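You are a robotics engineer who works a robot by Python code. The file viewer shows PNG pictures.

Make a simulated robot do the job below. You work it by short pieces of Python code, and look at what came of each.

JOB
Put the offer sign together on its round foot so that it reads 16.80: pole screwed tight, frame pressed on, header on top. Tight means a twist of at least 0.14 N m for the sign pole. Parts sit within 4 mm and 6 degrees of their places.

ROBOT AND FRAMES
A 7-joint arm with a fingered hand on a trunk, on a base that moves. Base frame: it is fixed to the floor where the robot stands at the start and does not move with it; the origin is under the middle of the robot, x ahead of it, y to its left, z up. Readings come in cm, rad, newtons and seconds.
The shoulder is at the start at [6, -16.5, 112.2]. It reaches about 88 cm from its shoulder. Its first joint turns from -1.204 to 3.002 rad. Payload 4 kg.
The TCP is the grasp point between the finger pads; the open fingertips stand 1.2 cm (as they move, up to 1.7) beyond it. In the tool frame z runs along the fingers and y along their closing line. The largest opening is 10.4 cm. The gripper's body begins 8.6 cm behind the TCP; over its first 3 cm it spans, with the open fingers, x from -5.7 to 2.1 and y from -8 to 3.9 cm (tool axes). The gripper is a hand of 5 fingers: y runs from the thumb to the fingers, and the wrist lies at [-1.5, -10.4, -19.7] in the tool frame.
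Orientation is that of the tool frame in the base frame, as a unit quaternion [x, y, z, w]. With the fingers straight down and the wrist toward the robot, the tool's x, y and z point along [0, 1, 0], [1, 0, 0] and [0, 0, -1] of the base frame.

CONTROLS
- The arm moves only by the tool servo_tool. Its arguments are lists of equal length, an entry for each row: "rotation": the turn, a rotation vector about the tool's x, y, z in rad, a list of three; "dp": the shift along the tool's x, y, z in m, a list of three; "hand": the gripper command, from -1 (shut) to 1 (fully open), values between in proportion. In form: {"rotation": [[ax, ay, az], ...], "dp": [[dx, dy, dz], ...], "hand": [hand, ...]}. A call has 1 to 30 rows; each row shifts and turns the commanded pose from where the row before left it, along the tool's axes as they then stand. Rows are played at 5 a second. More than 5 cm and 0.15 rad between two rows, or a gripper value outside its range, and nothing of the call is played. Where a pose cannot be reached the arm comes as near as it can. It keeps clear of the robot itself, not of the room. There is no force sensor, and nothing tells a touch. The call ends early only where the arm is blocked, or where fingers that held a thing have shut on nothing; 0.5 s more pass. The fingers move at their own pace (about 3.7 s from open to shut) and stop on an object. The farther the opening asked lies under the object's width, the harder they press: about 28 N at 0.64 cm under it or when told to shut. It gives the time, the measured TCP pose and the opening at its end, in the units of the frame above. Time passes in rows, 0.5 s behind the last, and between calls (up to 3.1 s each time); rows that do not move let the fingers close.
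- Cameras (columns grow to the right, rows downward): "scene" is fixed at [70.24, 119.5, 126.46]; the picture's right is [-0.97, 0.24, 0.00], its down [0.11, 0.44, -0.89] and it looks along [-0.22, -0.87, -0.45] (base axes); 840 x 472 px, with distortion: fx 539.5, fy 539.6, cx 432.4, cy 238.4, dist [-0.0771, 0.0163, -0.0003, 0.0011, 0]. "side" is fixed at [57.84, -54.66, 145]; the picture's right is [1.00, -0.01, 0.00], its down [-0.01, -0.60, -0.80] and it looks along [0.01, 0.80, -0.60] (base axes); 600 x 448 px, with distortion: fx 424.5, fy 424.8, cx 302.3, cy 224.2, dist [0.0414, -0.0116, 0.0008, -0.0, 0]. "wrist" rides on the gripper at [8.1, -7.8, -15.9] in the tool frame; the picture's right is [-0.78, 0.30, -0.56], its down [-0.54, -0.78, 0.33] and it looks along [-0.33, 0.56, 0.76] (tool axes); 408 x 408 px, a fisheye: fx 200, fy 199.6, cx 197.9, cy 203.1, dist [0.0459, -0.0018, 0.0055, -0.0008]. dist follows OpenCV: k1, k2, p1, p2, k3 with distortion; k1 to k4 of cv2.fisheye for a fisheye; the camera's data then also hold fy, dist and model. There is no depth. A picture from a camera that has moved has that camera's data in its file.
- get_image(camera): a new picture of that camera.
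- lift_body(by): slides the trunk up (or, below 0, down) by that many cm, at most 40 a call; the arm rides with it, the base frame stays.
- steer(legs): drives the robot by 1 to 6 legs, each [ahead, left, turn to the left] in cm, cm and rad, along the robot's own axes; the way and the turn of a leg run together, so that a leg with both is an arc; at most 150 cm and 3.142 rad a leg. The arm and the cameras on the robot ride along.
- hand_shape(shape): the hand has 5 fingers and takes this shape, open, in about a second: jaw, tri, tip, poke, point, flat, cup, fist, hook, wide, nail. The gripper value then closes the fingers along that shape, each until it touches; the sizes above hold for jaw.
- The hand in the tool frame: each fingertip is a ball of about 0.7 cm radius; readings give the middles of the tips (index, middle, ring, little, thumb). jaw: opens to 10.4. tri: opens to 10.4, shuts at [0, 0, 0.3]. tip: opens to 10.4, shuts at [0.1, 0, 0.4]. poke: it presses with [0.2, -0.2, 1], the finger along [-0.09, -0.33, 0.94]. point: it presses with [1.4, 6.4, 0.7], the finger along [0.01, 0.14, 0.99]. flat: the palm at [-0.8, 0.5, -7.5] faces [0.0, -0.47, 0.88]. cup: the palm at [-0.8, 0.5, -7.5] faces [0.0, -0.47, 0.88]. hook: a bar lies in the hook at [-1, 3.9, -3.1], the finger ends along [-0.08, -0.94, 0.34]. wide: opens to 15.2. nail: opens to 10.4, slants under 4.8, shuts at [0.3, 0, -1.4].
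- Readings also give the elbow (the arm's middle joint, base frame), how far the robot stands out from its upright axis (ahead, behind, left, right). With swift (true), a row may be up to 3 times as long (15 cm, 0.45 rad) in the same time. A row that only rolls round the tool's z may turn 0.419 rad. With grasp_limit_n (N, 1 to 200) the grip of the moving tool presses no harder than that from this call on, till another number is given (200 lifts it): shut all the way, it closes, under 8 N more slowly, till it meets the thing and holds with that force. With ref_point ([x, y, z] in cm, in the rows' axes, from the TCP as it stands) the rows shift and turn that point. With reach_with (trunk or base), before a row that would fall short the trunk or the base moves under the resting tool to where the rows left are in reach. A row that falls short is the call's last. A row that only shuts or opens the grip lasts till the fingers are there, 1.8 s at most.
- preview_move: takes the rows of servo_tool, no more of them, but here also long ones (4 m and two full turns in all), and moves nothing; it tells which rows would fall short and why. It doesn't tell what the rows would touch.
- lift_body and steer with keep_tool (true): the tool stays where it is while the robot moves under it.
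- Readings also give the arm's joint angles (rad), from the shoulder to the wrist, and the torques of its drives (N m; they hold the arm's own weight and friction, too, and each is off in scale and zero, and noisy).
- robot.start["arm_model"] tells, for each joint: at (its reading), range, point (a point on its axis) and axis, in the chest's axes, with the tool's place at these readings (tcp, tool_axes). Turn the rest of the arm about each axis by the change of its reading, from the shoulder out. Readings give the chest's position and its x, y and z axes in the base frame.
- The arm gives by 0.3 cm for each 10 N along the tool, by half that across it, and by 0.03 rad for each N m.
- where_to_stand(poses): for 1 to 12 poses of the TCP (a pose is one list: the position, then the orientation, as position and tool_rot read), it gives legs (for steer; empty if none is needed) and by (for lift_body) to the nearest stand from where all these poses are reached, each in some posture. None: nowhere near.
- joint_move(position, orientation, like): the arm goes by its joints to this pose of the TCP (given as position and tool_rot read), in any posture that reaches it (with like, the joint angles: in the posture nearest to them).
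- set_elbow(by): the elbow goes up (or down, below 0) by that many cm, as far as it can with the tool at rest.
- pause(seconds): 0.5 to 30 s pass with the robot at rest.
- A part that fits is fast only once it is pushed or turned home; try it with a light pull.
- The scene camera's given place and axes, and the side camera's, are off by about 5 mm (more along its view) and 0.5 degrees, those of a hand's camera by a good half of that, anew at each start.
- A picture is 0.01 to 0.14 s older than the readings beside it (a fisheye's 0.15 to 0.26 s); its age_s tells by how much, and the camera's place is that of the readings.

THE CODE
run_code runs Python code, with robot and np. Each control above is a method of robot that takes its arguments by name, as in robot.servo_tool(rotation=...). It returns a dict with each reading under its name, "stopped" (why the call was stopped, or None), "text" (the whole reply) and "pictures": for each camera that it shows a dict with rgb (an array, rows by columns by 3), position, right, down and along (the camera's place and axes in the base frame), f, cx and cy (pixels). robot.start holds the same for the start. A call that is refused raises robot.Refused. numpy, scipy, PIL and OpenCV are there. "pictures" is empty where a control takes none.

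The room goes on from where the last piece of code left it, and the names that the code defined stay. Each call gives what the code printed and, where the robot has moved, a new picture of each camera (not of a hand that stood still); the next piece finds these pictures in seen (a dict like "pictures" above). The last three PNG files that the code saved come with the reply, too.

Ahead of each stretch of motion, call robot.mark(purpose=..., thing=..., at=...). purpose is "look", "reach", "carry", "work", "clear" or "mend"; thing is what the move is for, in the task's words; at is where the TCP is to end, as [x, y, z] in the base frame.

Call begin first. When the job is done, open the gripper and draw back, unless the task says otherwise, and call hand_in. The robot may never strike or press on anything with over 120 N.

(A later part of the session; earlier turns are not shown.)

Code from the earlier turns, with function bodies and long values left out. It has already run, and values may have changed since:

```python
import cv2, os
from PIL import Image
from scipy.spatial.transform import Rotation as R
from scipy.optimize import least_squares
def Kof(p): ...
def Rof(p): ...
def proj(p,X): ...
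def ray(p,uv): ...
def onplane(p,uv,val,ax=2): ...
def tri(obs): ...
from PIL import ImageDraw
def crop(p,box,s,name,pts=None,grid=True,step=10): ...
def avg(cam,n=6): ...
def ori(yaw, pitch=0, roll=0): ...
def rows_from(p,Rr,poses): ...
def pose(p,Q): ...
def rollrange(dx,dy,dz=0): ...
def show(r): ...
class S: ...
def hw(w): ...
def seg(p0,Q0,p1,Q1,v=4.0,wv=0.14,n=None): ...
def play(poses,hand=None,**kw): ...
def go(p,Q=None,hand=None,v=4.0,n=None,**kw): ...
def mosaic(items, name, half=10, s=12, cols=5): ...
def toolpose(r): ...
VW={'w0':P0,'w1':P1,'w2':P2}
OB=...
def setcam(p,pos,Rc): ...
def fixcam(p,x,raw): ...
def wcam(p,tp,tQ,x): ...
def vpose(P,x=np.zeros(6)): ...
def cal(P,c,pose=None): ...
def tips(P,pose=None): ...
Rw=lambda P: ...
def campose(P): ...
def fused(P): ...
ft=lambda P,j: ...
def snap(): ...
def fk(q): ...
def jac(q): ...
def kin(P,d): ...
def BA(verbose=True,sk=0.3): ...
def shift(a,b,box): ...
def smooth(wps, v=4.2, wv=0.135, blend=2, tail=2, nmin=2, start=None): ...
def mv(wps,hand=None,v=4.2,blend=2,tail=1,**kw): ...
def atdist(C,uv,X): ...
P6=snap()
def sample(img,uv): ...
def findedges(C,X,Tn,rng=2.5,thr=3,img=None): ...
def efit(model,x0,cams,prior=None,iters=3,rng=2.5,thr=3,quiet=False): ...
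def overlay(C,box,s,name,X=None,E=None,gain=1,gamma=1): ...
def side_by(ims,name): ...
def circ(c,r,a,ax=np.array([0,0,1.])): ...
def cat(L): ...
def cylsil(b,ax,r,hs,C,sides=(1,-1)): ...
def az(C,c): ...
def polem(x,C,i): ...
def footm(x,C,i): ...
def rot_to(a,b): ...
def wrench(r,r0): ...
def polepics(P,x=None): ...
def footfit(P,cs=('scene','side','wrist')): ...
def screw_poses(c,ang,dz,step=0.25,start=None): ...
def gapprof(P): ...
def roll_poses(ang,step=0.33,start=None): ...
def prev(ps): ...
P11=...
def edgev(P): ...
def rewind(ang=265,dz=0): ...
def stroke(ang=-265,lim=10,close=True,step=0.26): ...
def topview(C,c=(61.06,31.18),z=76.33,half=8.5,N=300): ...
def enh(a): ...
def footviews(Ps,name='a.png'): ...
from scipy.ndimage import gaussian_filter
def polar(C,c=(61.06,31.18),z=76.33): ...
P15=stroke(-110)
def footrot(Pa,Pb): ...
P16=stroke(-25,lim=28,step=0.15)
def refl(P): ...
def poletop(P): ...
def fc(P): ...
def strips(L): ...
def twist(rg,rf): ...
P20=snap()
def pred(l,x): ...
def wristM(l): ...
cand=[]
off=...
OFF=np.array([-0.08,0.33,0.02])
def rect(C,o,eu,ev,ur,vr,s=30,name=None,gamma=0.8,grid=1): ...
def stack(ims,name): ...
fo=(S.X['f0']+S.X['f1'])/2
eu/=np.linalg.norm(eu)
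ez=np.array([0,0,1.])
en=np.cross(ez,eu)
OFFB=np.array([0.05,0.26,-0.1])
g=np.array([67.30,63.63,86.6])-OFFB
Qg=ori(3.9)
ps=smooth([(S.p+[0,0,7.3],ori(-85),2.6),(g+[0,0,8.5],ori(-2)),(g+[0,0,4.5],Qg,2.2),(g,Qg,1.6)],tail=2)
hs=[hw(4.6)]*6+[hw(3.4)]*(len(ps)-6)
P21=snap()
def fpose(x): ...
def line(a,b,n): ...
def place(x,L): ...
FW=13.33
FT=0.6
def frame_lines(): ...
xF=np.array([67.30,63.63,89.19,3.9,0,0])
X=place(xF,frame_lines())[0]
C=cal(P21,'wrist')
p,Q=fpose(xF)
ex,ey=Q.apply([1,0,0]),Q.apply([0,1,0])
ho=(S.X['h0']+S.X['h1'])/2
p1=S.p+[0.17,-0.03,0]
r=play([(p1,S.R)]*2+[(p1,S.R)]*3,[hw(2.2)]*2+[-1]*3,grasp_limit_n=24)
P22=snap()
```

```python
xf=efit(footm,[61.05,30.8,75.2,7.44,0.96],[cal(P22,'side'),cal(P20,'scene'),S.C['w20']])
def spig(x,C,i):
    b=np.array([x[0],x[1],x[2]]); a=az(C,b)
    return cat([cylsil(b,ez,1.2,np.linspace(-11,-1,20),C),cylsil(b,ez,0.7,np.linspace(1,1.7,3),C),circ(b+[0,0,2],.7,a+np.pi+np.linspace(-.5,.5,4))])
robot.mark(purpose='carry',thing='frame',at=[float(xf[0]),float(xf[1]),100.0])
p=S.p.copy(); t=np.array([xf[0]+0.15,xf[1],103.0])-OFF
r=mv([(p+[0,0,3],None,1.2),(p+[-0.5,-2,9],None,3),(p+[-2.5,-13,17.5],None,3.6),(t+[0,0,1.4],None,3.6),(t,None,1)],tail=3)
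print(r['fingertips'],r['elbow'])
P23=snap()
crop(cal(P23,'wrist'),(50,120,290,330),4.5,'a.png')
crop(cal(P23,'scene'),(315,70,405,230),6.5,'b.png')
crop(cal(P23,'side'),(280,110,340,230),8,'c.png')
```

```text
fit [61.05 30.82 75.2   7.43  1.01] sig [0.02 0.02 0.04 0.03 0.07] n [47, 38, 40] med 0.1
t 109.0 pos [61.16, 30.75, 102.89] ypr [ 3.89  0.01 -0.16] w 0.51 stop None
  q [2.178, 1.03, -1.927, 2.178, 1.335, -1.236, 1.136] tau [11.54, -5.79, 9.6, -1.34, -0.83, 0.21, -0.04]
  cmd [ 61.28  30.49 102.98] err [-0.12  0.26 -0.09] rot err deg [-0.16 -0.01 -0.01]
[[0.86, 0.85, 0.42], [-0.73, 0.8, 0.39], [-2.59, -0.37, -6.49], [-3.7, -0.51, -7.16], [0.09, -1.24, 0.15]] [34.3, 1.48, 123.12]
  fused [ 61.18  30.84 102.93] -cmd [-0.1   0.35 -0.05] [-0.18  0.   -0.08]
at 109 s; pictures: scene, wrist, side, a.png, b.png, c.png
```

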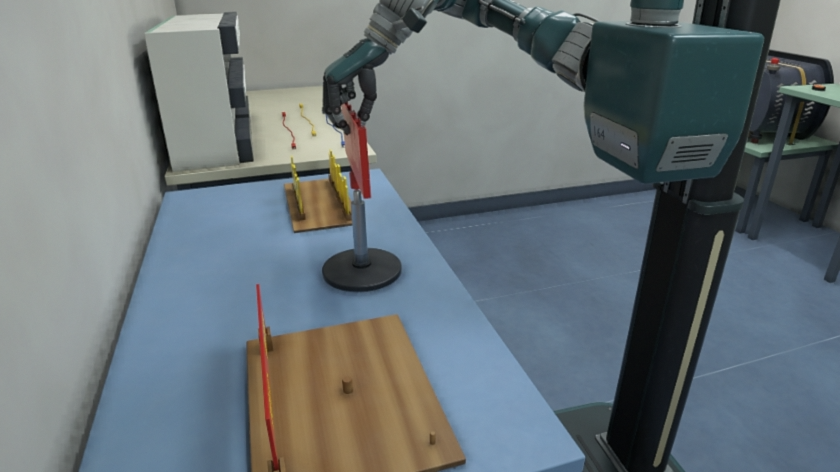

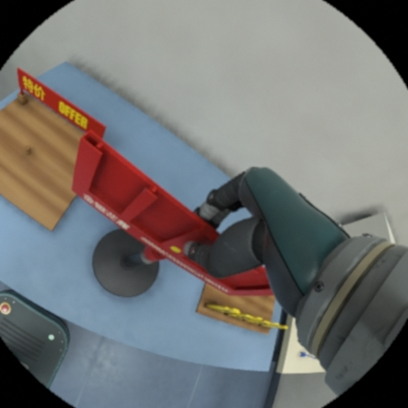

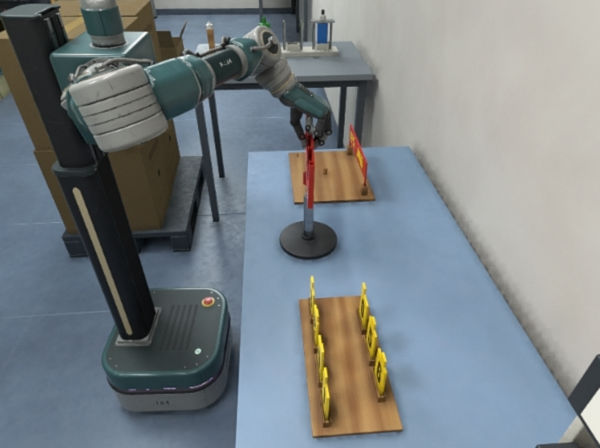

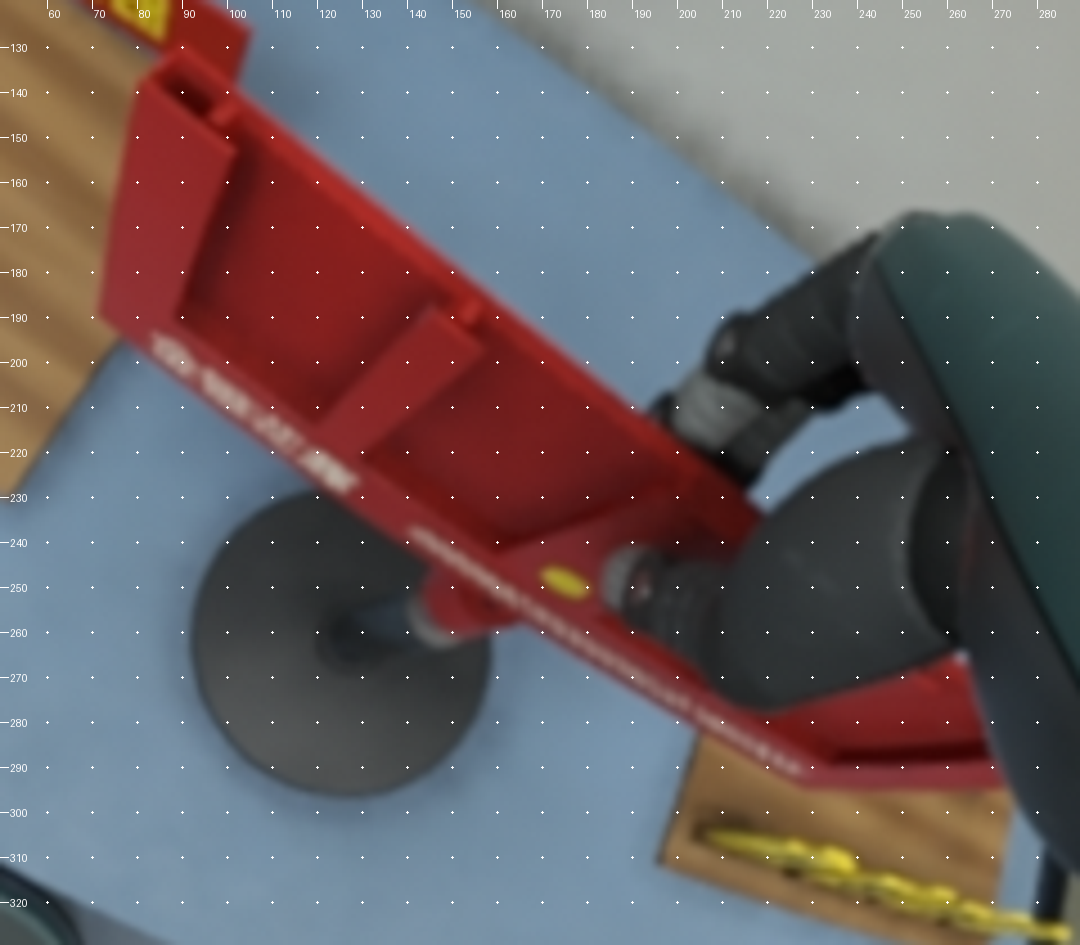

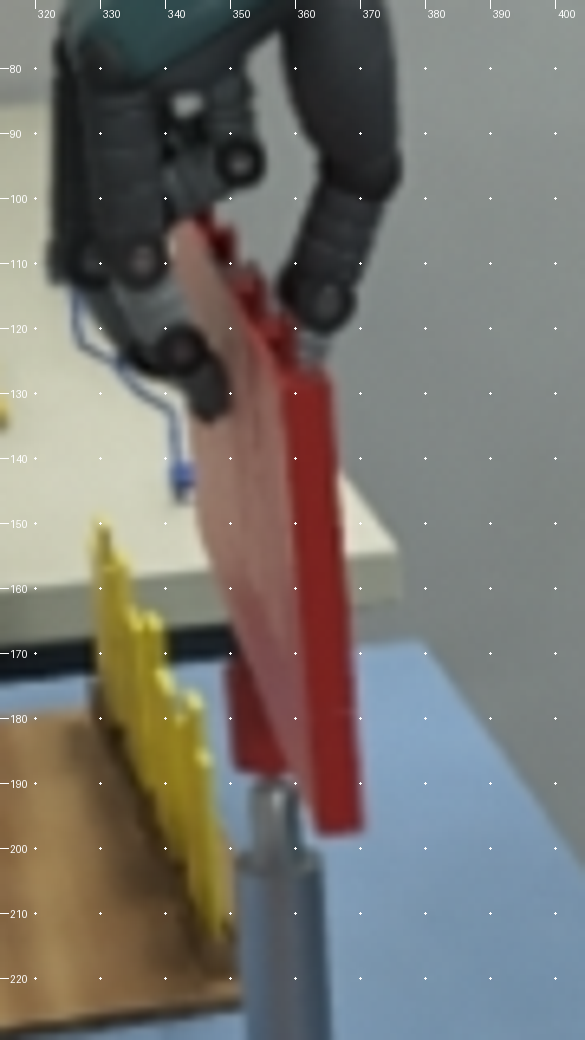

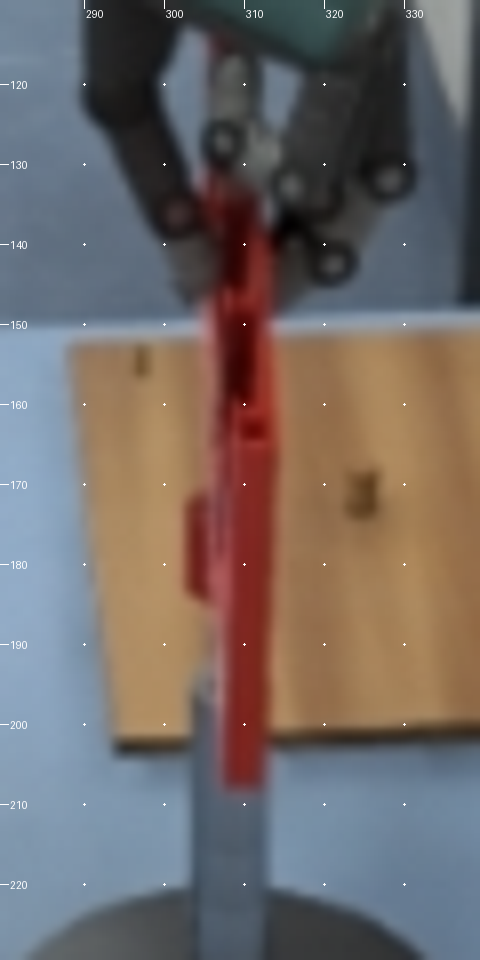

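```python
def ctype(C): return 'w' if C['model']=='fisheye' else ('sc' if C['f']>500 else 'sd')
FD=np.array([13.38,0.53,10.5,1.1,0.0,13.35])  # half width, half thickness, height, sleeve r, sleeve x, sleeve depth
def framem(x,C,i,D=None,sleeve=True):
    W,T_,H,sr,sx,sl=FD if D is None else D; p,Q=fpose(x); Cl={'position':Q.inv().apply(C['position']-p)}; t=ctype(C); b=np.array([sx,0,-sl]); a=az(Cl,b)
    if t=='sc':
        L=[line([-T_,W,-.7],[-T_,W,-H+.5],14),line([T_,W,-.7],[T_,W,-H+.5],14),line([-.2,W,-H],[.2,W,-H],3),line([T_,-W+1,-H],[T_,-2,-H],10),line([T_,-W,-7],[T_,-W,-H+.5],5)]
        if sleeve: L+=[cylsil(b,ez,sr,np.linspace(.4,2.2,6),Cl,(-1,))]+([circ(b,sr,a+np.linspace(-.7,.1,4))] if sleeve is True else [])
    elif t=='sd':
        L=[line([T_,-W,-.7],[T_,-W,-H+.5],14),line([-.15,-W,-H],[.15,-W,-H],3),line([-T_,-W+1,-H],[-T_,-4,-H],6)]
        if sleeve: L+=[cylsil(b,ez,sr,np.linspace(.6,2.2,5),Cl,(-1,))]
    else:
        L=[line([-T_,W,-.5],[-T_,W,-H+.6],14),line([-.25,W,0],[.25,W,0],3),line([T_,2.5,0],[T_,W-.4,0],22),line([-T_,2,-H],[-T_,W-.5,-H],18),line([-T_,-W+1,-H],[-T_,-2,-H],14),line([-T_,-W,-4],[-T_,-W,-H+.6],10)]
        if sleeve is True: L+=[circ(b,sr,a+np.linspace(-.6,1.2,8))]
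    return place(x,L)
def rest(P): return (P['cmd'][0]+OFF,P['cmd'][1])
cA=[S.C['sc'],S.C['sd'],cal(P21,'wrist')]; cB=[cal(P23,'scene'),cal(P23,'side'),cal(P23,'wrist')]
xA=efit(framem,[67.36,63.65,89.19,3.9,0,0],cA)
xB=efit(framem,[61.0,30.85,105.45,3,0,0],cB,rng=4,iters=4)
x=efit(lambda x,C,i:framem(x[:6] if i<3 else x[6:12],C,i,x[12:]),np.r_[xA,xB,FD],cA+cB)
xA,xB,FD=x[:6],x[6:12],x[12:]
p,Q=fpose(xB); print('sleeve',p+Q.apply([FD[4],0,-FD[5]]))
footfit(P23)
xs=efit(lambda x,C,i:cylsil(np.array([x[0],30.82,89.]),ez,x[1],np.linspace(-9,-1 if i==0 else -6,16),C),[61.05,1.2],cB[:1])
xs=efit(lambda x,C,i:cylsil(np.array([x[0],30.82,89.]),ez,x[1],np.linspace(-9,-6,8),C),[61.05,1.2],cB[1:2])
print(atdist(cB[0],(356.6,190.8),np.array([61.05,30.82,90])),atdist(cB[0],(357.3,201.3),np.array([61.05,30.82,90])))
xB=efit(framem,xB,cB)
side_by([overlay(C,b,s,None,framem(xB,C,i)[0],S.E[i],gamma=0.8) for i,(C,b,s) in enumerate(zip(cB,[(335,95,380,215),(295,130,322,215),(60,120,280,305)],[6,8,3.8]))],'b.png')
```

```text
fit [67.31 63.65 89.26  3.85 -0.33  0.41] sig [0.03 0.04 0.04 0.08 0.2  0.24] n [54, 24, 81] med 0.24
fit [ 60.95  30.05 105.71   4.07  -0.4    7.38] sig [0.05 0.07 0.05 0.15 0.31 0.38] n [35, 15, 61] med 0.42
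fit [ 67.34  63.63  89.23   3.98  -0.11   0.14  60.75  30.14 105.85   3.59
  -1.77   7.78  13.38   0.56   9.78   1.17   0.03  13.39] sig [0.03 0.06 0.06 0.07 0.24 0.29 0.07 0.07 0.08 0.15 0.42 0.36 0.05 0.01
 0.11 0.03 0.04 0.1 ] n [51, 27, 81, 37, 17, 69] med 0.23
sleeve [61.07 31.97 92.59]
fit [61.04 30.85  7.42] sig [0.04 0.04 0.03] n [46] med 0.07
fit [61.09 30.82  7.42] sig [0.04 0.05 0.03] n [47] med 0.06
fit [60.97 30.93  7.43] sig [0.06 0.04 0.04] n [41] med 0.11
fit [61.09  1.21] sig [0.03 0.03] n [32] med 0.09
fit [61.08  1.19] sig [0.07 0.07] n [16] med 0.32
[61.08 30.82 91.36] [61.07 30.82 89.36]
fit [ 60.75  30.16 105.85   3.57  -1.76   7.72] sig [0.05 0.05 0.05 0.14 0.3  0.36] n [37, 18, 68] med 0.51
at 109 s; pictures: b.png
```

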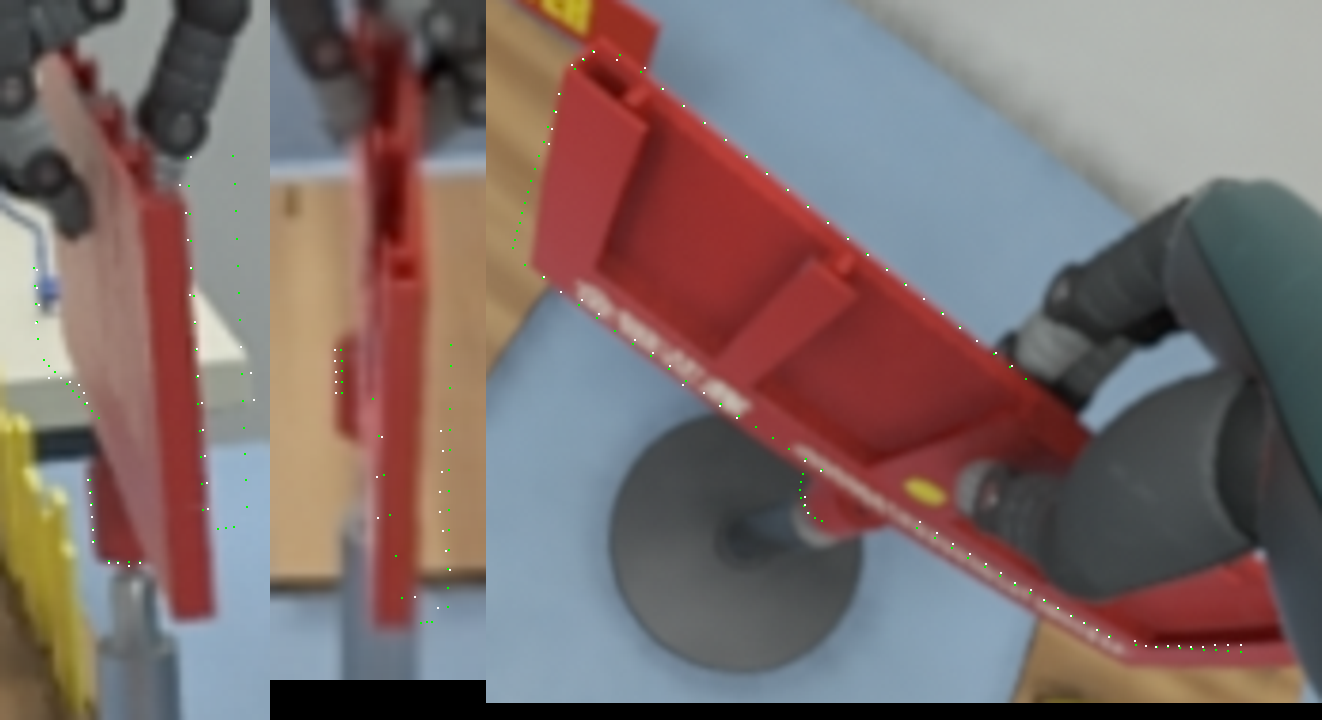

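```python
FD=np.array([13.38,0.55,10.5,1.12,0.0,13.35]); W,T_,H=FD[:3]
def pnp(x0,obs):
    def res(x):
        p,Q=fpose(x); return np.concatenate([proj(C,p+Q.apply(l))[0]-uv for C,l,uv in obs])
    s=least_squares(res,x0); print('pnp',s.x,np.round(s.fun,1)); return s.x
xB=pnp([61,30.85,105.45,3,0,0],[(cB[0],(-T_,W,0),(365,126.7)),(cB[0],(-T_,W,-H),(370.6,197.4)),(cB[0],(T_,W,-H),(363.2,198)),(cB[1],(T_,-W,-H),(312.3,208)),(cB[1],(-T_,-W,-H),(307.3,208)),(cB[2],(-T_,W,-H),(71.5,190)),(cB[2],(T_,W,0),(88.5,129.7)),(cB[2],(-T_-.03,0,-6.2),(174.7,248.9))])
x=efit(lambda x,C,i:framem(x[:6] if i<3 else x[6:12],C,i,x[12:]),np.r_[67.34,63.63,89.23,3.98,0,0,xB,FD],cA+cB,rng=2)
xA,xB,FD=x[:6],x[6:12],x[12:]
xB=efit(framem,xB,cB,rng=2)
p,Q=fpose(xB); print('sleeve',p+Q.apply([FD[4],0,-FD[5]]))
side_by([overlay(C,b,s,None,framem(xB,C,i)[0],S.E[i],gamma=0.8) for i,(C,b,s) in enumerate(zip(cB,[(335,95,380,215),(295,130,322,215),(60,120,280,305)],[6,8,3.8]))],'b.png')
```

```text
pnp [ 60.99  30.84 105.53   0.     0.2    2.38] [ 1.7  1.4  0.1 -0.2  0.2 -0.1  0.2 -0.2 -0.1 -0.2 -0.3 -0.5  1.1 -0.4
  0.1  0.2]
fit [ 67.31  63.58  89.25   3.9   -0.31   0.37  61.13  30.87 105.3   -0.08
   0.97   2.27  13.42   0.56  10.3    1.19   0.02  13.33] sig [0.03 0.05 0.05 0.07 0.21 0.26 0.03 0.04 0.05 0.07 0.22 0.18 0.03 0.01
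 0.06 0.03 0.03 0.1 ] n [51, 26, 82, 53, 28, 81] med 0.16
fit [ 61.13  30.87 105.3   -0.08   0.97   2.27] sig [0.02 0.03 0.03 0.07 0.17 0.18] n [52, 28, 81] med 0.14
sleeve [60.92 31.4  91.98]
at 109 s; pictures: b.png
```

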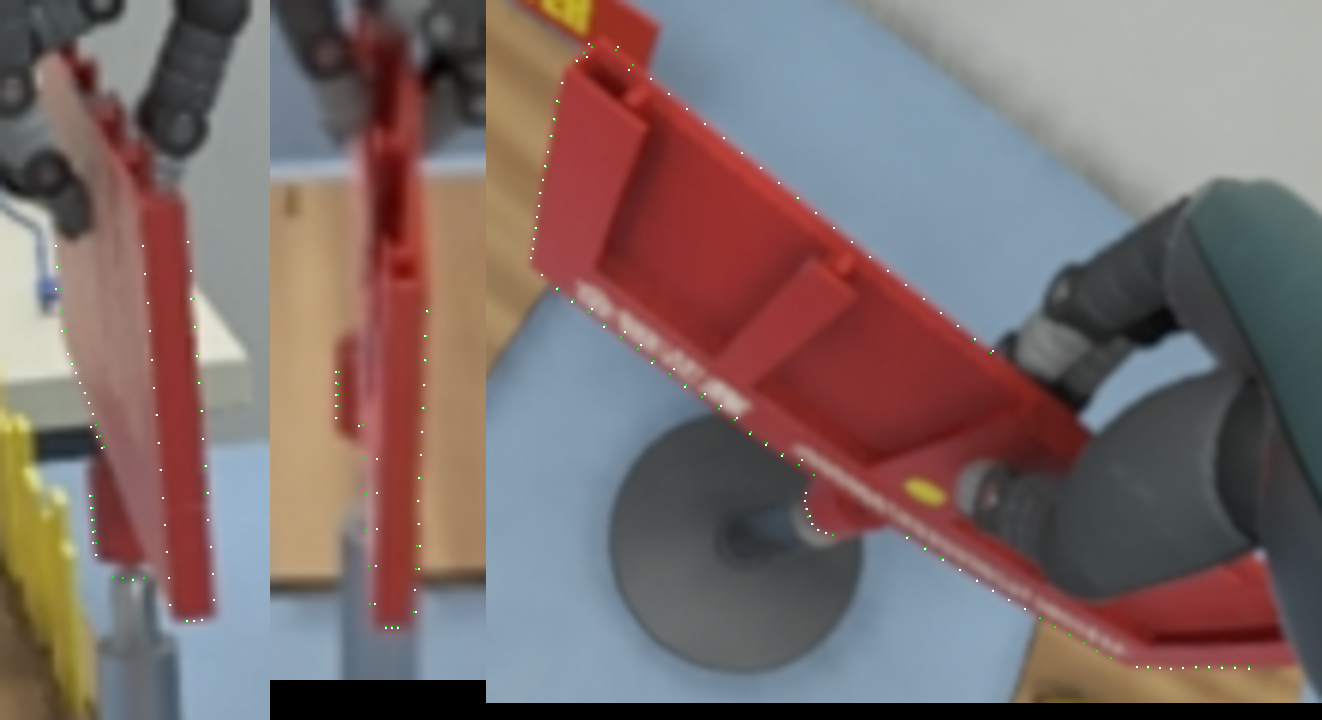

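```python
xf[:2]=[61.065,30.83]
def wadj(d,C,XT):
    X,Tn=XT; D=R.from_rotvec(np.radians(d[3:6])); c=C['position']+[8,-8,-16]
    return c+D.inv().apply(X-d[:3]-c),D.inv().apply(Tn)
def seg3(a,b,n,t0=0.06,t1=0.94):
    a,b=S.X[a],S.X[b]; return line(a+(b-a)*t0,a+(b-a)*t1,n)
def statics(C):
    c=xf[:3]; a=az(C,c)
    return cat([circ(c+[0,0,0.3],xf[3],a+np.linspace(-1.4,1.6,24)),seg3('tc1','tc3',24,0.05,0.75)])
WP=[.1,.1,.1,.15,.15,.15]
def m(x,C,i):
    D=FD.copy(); D[5]=x[12]; D[3]=x[13]
    XT=framem(x[:6],C,i,D)
    return wadj(x[6:12],C,cat([XT,statics(C)])) if ctype(C)=='w' else XT
for pose_ in (None,rest(P23)):
    cB[2]=cal(P23,'wrist',pose_)
    x=efit(m,np.r_[xB,np.zeros(6),12.8,1.15],cB,prior=[9]*6+WP+[9,9],rng=2)
    p,Q=fpose(x); print('sleeve',p+Q.apply([FD[4],0,-x[12]]))
side_by([overlay(C,b,s,None,m(x,C,i)[0],S.E[i],gamma=0.8) for i,(C,b,s) in enumerate(zip(cB,[(335,95,380,215),(295,130,322,215),(0,120,290,370)],[6,8,3]))],'b.png')
```

```text
fit [ 61.14  30.82 105.32  -0.03   1.03   2.16   0.03  -0.04  -0.    -0.15
  -0.07  -0.02  12.93   1.26] sig [0.03 0.07 0.05 0.08 0.18 0.2  0.04 0.07 0.06 0.16 0.1  0.07 0.09 0.03] n [55, 28, 127] med 0.13
sleeve [60.93 31.3  92.41]
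fit [ 61.15  30.82 105.33  -0.03   1.03   2.16   0.01  -0.02  -0.05  -0.34
  -0.07  -0.08  12.93   1.26] sig [0.03 0.06 0.05 0.08 0.18 0.21 0.04 0.07 0.07 0.15 0.1  0.08 0.09 0.03] n [55, 28, 128] med 0.13
sleeve [60.93 31.31 92.41]
at 109 s; pictures: b.png
```

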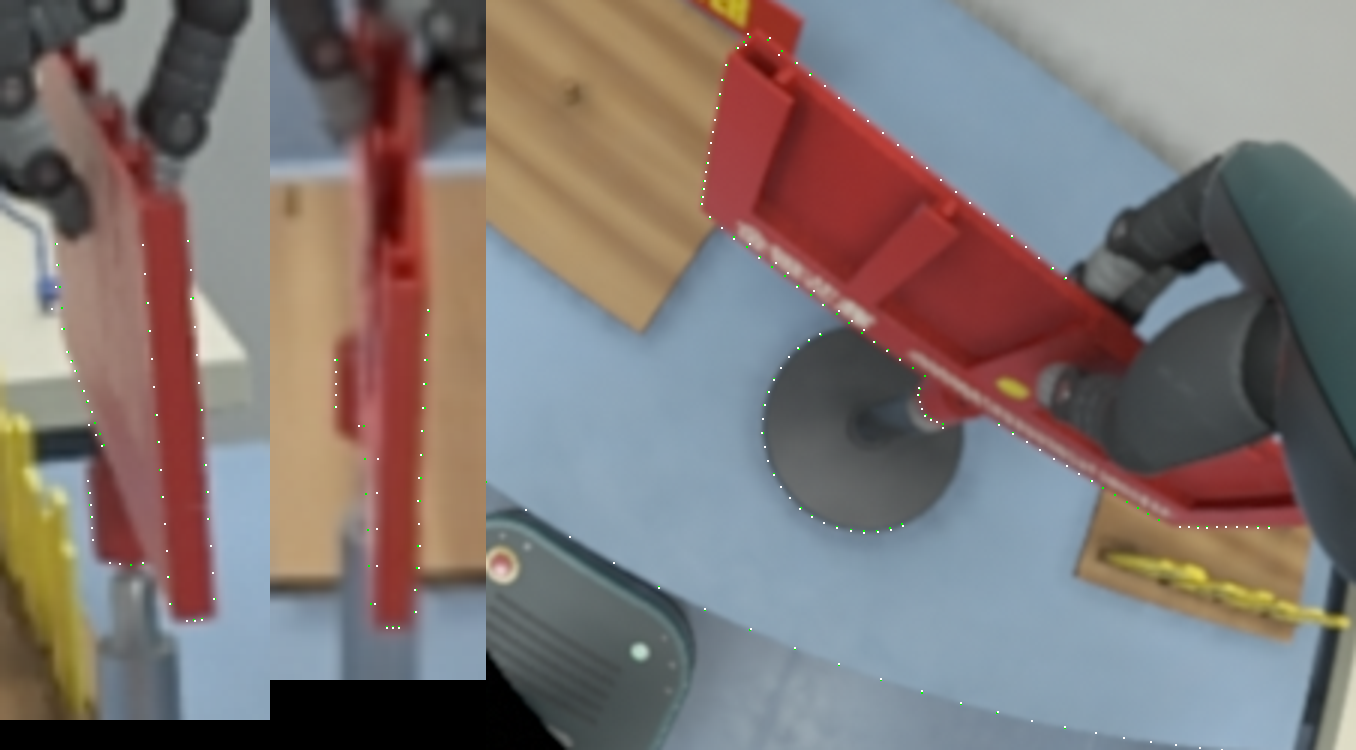

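```python
FD[5]=x[12];FD[3]=x[13]; xB=x[:6].copy()
def retarget(P,xobj,lp,tp,Qt,tool=None):
    # command pose that brings local point lp of the held object to tp, with object orientation Qt
    p,Q=fpose(xobj); a=p+Q.apply(lp); D=Qt*Q.inv(); t=P['cmd'][0]+OFF if tool is None else tool
    return P['cmd'][0]+(np.array(tp)+D.apply(t-a)-t),D*P['cmd'][1]
QF=R.from_euler('z',3.9,degrees=True)
pc,Qc=retarget(P23,xB,[FD[4],0,-FD[5]],[61.08,30.83,91.9],QF); print(pc-S.p)
r0=S.r
ps=seg(S.p,S.R,pc,Qc,n=4); ps+=seg(pc,Qc,pc+[0,0,-1.3],Qc,n=5); ps+=[ps[-1]]
r=play(ps); wrench(r,r0); print(r['fingertips'])
P24=snap()
def m(x,C,i):
    XT=framem(x[:6],C,i,sleeve=S.sl)
    return wadj(x[6:12],C,cat([XT,statics(C)])) if ctype(C)=='w' else XT
def fitframe(P,x0,sl=True):
    S.sl=sl; cs=[cal(P,c) for c in('scene','side','wrist')]
    x=efit(m,np.r_[x0,np.zeros(6)],cs,prior=[9]*6+WP,rng=2.5)
    p,Q=fpose(x); print('sleeve',p+Q.apply([FD[4],0,-FD[5]]))
    side_by([overlay(C,b,s,None,m(x,C,i)[0],S.E[i],gamma=0.8) for i,(C,b,s) in enumerate(zip(cs,[(335,100,380,225),(295,135,327,222),(60,120,280,305)],[6,8,3.5]))],'b.png')
    return x[:6]
x24=fitframe(P24,[61.06,30.83,90.6+FD[5],3.9,0,0])
```

```text
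[-0.03 -0.08 -0.5 ]
t 111.4 pos [61.26, 30.85, 101.89] ypr [ 7.73 -1.4  -2.12] w 0.6 stop None
  q [2.147, 1.045, -1.934, 2.197, 1.278, -1.199, 1.082] tau [5.86, -5.7, 2.31, -0.38, 0.42, -0.4, -0.16]
  cmd [ 61.25  30.41 101.18] err [0.01 0.44 0.71] rot err deg [ 0.17 -0.5  -0.14]
  ext F [-3.3   0.92 17.27] M [-0.31 -0.24 -0.23] dtau [-5.68  0.09 -7.29  0.96  1.25 -0.61 -0.12]
[[0.9, 0.95, 0.45], [-1.05, 0.94, 0.33], [-2.59, -0.37, -6.49], [-3.7, -0.51, -7.16], [-0.06, -1.0, 0.17]]
  fused [ 61.25  30.87 101.96] -cmd [0.   0.45 0.77] [ 0.19 -0.58 -0.13]
fit [ 61.42  31.39 104.47   4.02   3.47  -1.27   0.02   0.04   0.11   0.03
   0.01   0.11] sig [0.04 0.12 0.07 0.11 0.22 0.41 0.04 0.08 0.1  0.15 0.1  0.11] n [27, 20, 111] med 0.15
sleeve [60.68 31.05 91.57]
at 111 s; pictures: scene, wrist, side, b.png
```

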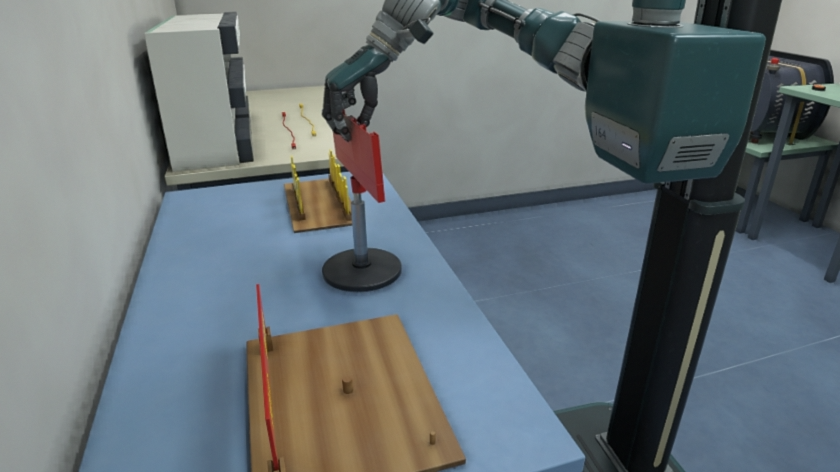

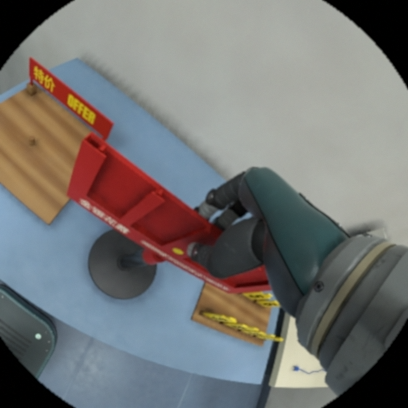

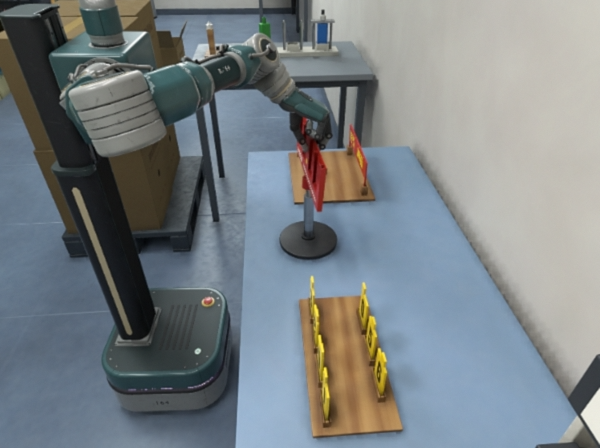

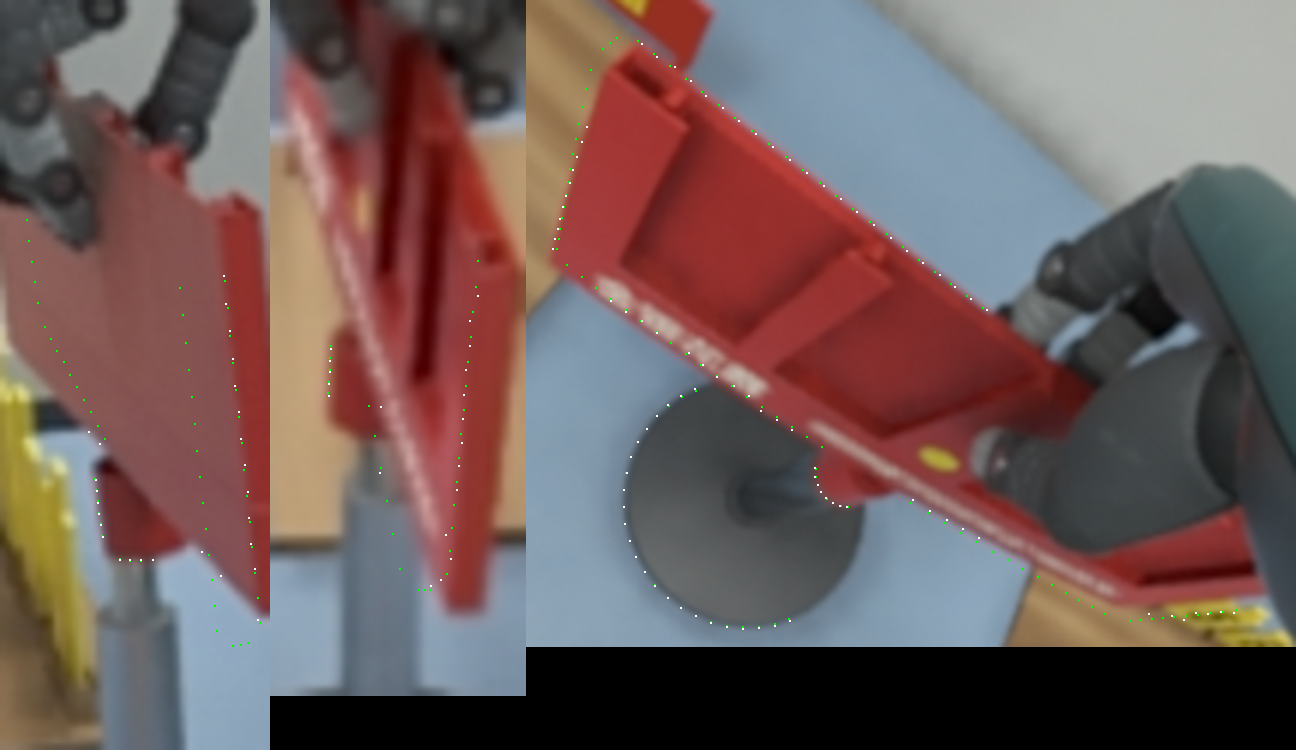

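```python
def fitframe(P,x0,sl=True,multi=True):
    S.sl=sl; cs=[cal(P,c) for c in('scene','side','wrist')]
    def score(x):
        sc_=0
        for i,C in enumerate(cs):
            XT=m(x,C,i); E=findedges(C,*XT,rng=2.5); d=np.abs(((proj(C,XT[0])-E[0])*E[1]).sum(1)); sc_+=((d<0.6)&E[2]).mean()
        return sc_
    starts=[np.array(x0,float)+[0,0,0,a,b,0] for a in ((-4,-2,0,2,4) if multi else (0,)) for b in ((-2,0,2) if multi else (0,))]
    sols=[efit(m,np.r_[s,np.zeros(6)],cs,prior=[9]*6+WP,rng=3,quiet=True) for s in starts]
    scs=[score(s) for s in sols]; x=sols[int(np.argmax(scs))]; print('score',max(scs))
    x=efit(m,np.r_[x[:6],np.zeros(6)],cs,prior=[9]*6+WP,rng=2); S.wd=x[6:12]
    p,Q=fpose(x); print('sleeve',p+Q.apply([FD[4],0,-FD[5]]))
    side_by([overlay(C,b,s,None,m(x,C,i)[0],S.E[i],gamma=0.8) for i,(C,b,s) in enumerate(zip(cs,[(330,105,390,225),(295,135,330,222),(60,120,280,305)],[6,8,3.2]))],'b.png')
    return x[:6]
x24=fitframe(P24,[61.4,30.9,104.3,8,3,0])
```

```text
score 2.4620698644421273
fit [ 61.46  31.41 104.66   8.77   2.78   2.02  -0.09   0.01   0.04   0.02
  -0.16   0.14] sig [0.03 0.09 0.05 0.08 0.23 0.28 0.05 0.06 0.09 0.12 0.13 0.1 ] n [53, 24, 102] med 0.18
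sleeve [60.78 31.77 91.76]
at 111 s; pictures: b.png
```

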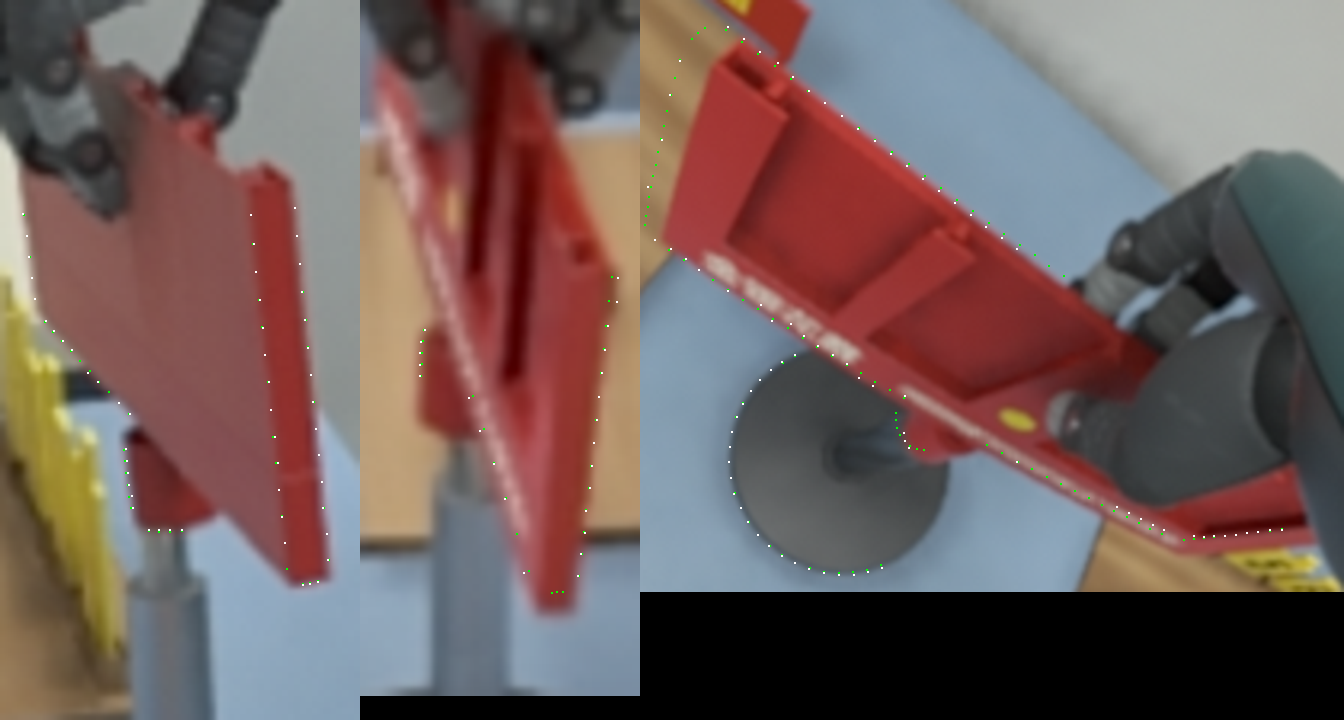

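```python
def redcam(C):
    a=C['rgb'].astype(float); red=(a[...,0]-a[...,1])/(a[...,0]+a[...,1]+10)-1.0*np.abs(a[...,1]-a[...,2])/(a[...,0]+a[...,1]+10)
    q=dict(C); q['rgb']=np.repeat(gaussian_filter(np.clip((red-0.06)/0.12,0,1)*200,1.0)[...,None],3,2); return q
def fitframe(P,x0,sl=True):
    S.sl=sl; cs=[cal(P,c) for c in('scene','side','wrist')]; rc=[redcam(C) for C in cs]
    x=np.array(x0,float)
    for rng in (12,8,5):
        for it in range(2):
            E=[findedges(C,*framem(x,C,i,sleeve=sl),rng=rng,thr=15) for i,C in enumerate(rc)]
            E[0][2][14:28]=False
            x=least_squares(lambda x:np.concatenate([(((proj(C,framem(x,C,i,sleeve=sl)[0])-E[i][0])*E[i][1]).sum(1))[E[i][2]] for i,C in enumerate(rc)]),x,loss='soft_l1').x
    print('coarse',x)
    x=efit(m,np.r_[x[:6],np.zeros(6)],cs,prior=[9]*6+WP,rng=2.3); S.wd=x[6:12]
    p,Q=fpose(x); print('sleeve',p+Q.apply([FD[4],0,-FD[5]]))
    side_by([overlay(C,b,s,None,m(x,C,i)[0],S.E[i],gamma=0.8) for i,(C,b,s) in enumerate(zip(cs,[(330,105,390,225),(295,135,330,222),(60,120,280,305)],[6,8,3.2]))],'b.png')
    return x[:6]
x24=fitframe(P24,[61.4,30.9,104.3,8,3,0])
```

```text
coarse [ 61.42  30.47 104.58   8.2    3.2    3.6 ]
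fit [ 61.39  30.84 104.59   8.7    2.5    3.41   0.21   0.56  -0.2   -1.21
   0.47   0.45] sig [0.04 0.14 0.06 0.09 0.24 0.46 0.06 0.12 0.11 0.28 0.15 0.11] n [50, 28, 129] med 0.2
sleeve [60.73 31.52 91.69]
at 111 s; pictures: b.png
```

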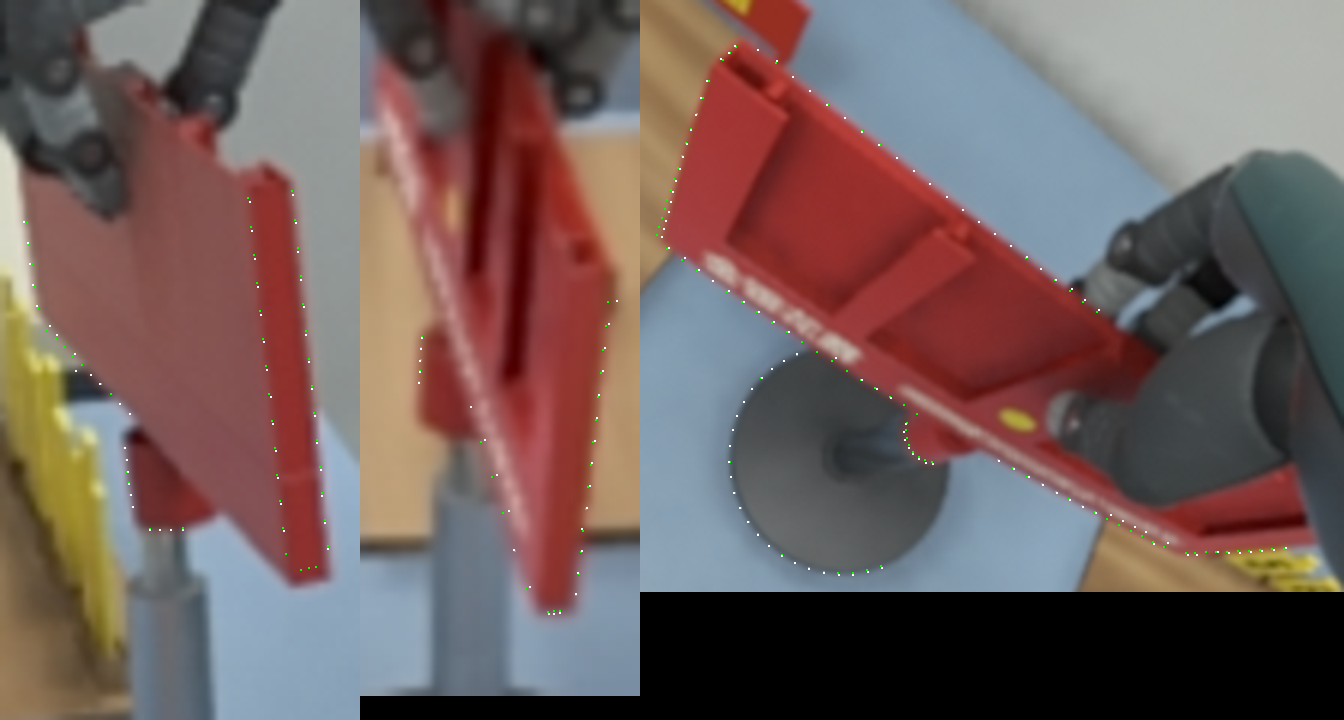

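```python
robot.mark(purpose='mend',thing='frame',at=[61.2,30.8,102.5])
p1=S.p+[0,0,1.25]
ps=seg(S.p,S.R,S.p+[0,0,0.9],S.R,n=2)+seg(S.p+[0,0,0.9],S.R,p1,R.from_euler('z',-3,degrees=True)*S.R,n=2)
r=play(ps+[ps[-1]]*3); wrench(r,P23['r']); print(r['fingertips'])
P25=snap()
x25=fitframe(P25,[61.4,30.8,105,5.5,3,0])
```

```text
t 113.0 pos [61.08, 30.63, 102.52] ypr [ 4.8  -0.8  -2.22] w 0.59 stop None
  q [2.183, 1.025, -1.95, 2.196, 1.297, -1.237, 1.134] tau [11.98, -5.61, 9.75, -1.81, -0.86, 0.24, -0.08]
  cmd [ 61.25  30.41 102.43] err [-0.17  0.22  0.09] rot err deg [-0.01  0.08 -0.07]
  ext F [-0.73  0.66 -0.97] M [-0.1  -0.19 -0.11] dtau [ 0.44  0.18  0.15 -0.47 -0.03  0.03 -0.04]
[[0.82, 0.87, 0.4], [-1.03, 0.93, 0.45], [-2.59, -0.37, -6.49], [-3.7, -0.51, -7.16], [0.0, -1.16, 0.17]]
  fused [ 61.13  30.59 102.54] -cmd [-0.11  0.18  0.11] [-0.03  0.08 -0.13]
coarse [ 61.25  30.59 104.95   3.64   2.67   1.92]
fit [ 61.19  30.54 104.86   3.72   1.95   2.17   0.04   0.08  -0.13  -0.11
  -0.     0.02] sig [0.03 0.09 0.05 0.07 0.18 0.2  0.04 0.09 0.08 0.19 0.1  0.08] n [56, 26, 126] med 0.11
sleeve [60.74 31.   91.95]
at 113 s; pictures: scene, wrist, side, b.png
```

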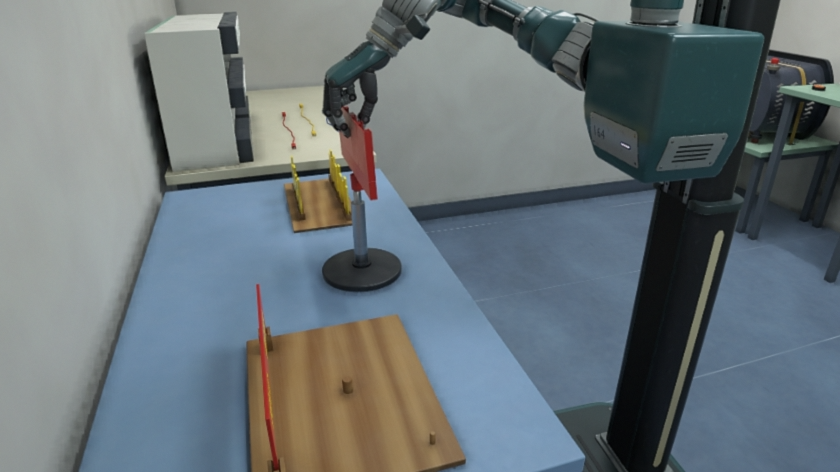

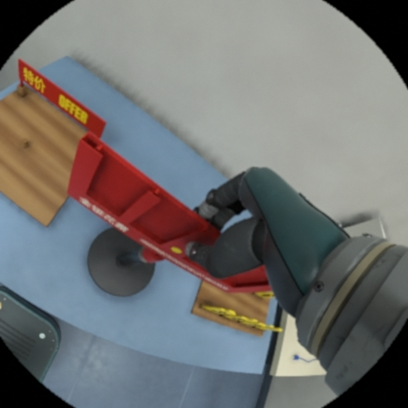

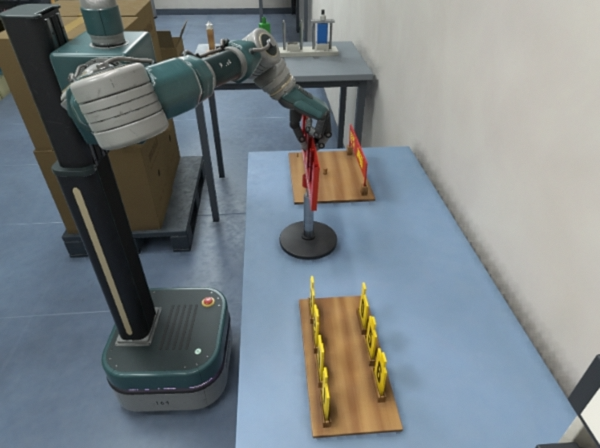

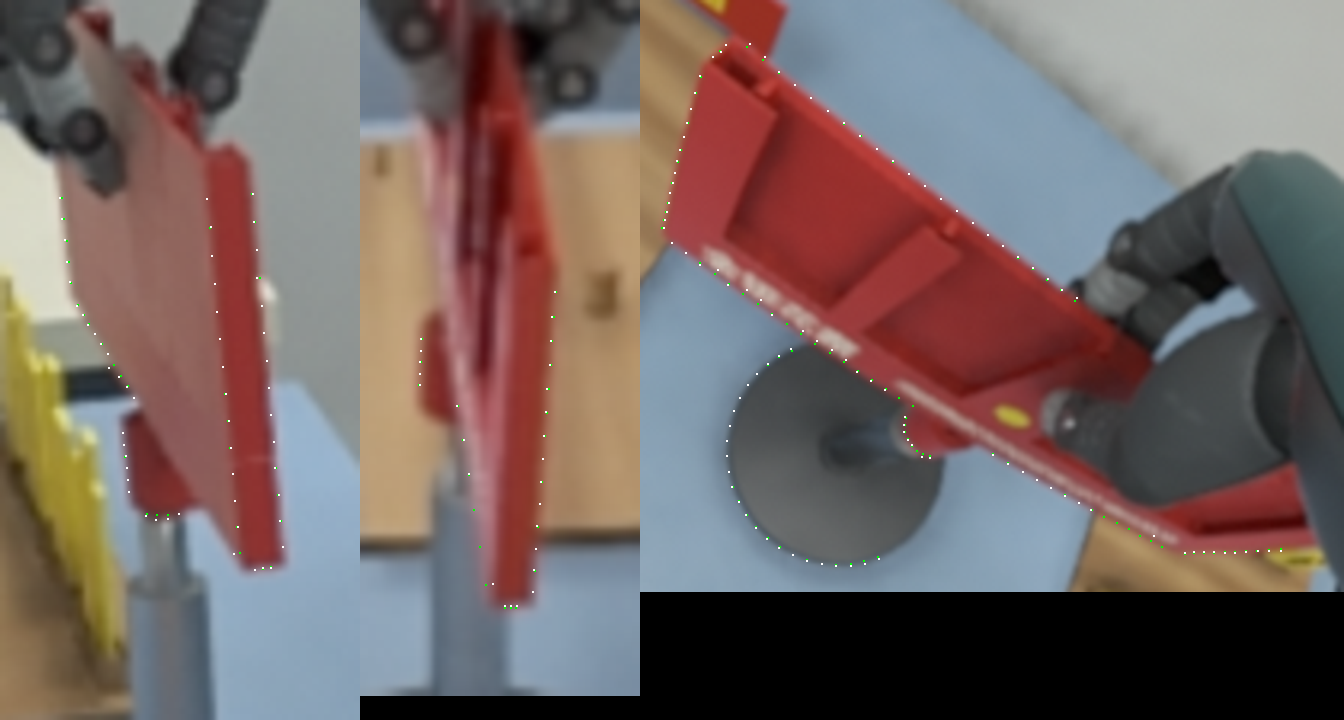

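```python
robot.mark(purpose='carry',thing='frame',at=[61.2,30.8,100.0])
SP=np.array([61.08,30.83])
pc,Qc=retarget(P25,x25,[FD[4],0,-FD[5]],[SP[0],SP[1],91.75],R.from_euler('ZYX',[3.9,0,0.7],degrees=True)); print(pc-S.p)
ps=seg(S.p,S.R,pc,Qc,n=3)
r=play(ps+[ps[-1]]*2); print(r['fingertips'])
P26=snap()
x26=fitframe(P26,[61.08,30.7,104.7,3.9,0,1])
```

```text
[-0.03  0.08 -0.18]
t 114.1 pos [61.22, 30.78, 102.33] ypr [ 4.79 -2.77 -3.69] w 0.54 stop None
  q [2.178, 1.021, -1.953, 2.225, 1.237, -1.243, 1.171] tau [11.6, -5.84, 9.68, -1.6, -0.84, 0.24, -0.07]
  cmd [ 61.21  30.49 102.25] err [0.01 0.29 0.08] rot err deg [ 0.04  0.03 -0.33]
[[0.94, 0.88, 0.38], [-0.94, 0.9, 0.43], [-2.59, -0.37, -6.49], [-3.7, -0.51, -7.16], [0.0, -1.16, 0.17]]
  fused [ 61.19  30.83 102.29] -cmd [-0.02  0.34  0.05] [ 0.12  0.05 -0.32]
coarse [ 61.14  31.   104.76   3.53  -0.31  -0.47]
fit [ 61.07  30.88 104.68   3.4   -0.9   -0.14  -0.05  -0.04   0.02   0.11
   0.08  -0.05] sig [0.03 0.06 0.04 0.08 0.22 0.19 0.04 0.07 0.06 0.16 0.12 0.09] n [54, 27, 127] med 0.16
sleeve [61.29 30.87 91.75]
at 114 s; pictures: scene, wrist, side, b.png
```

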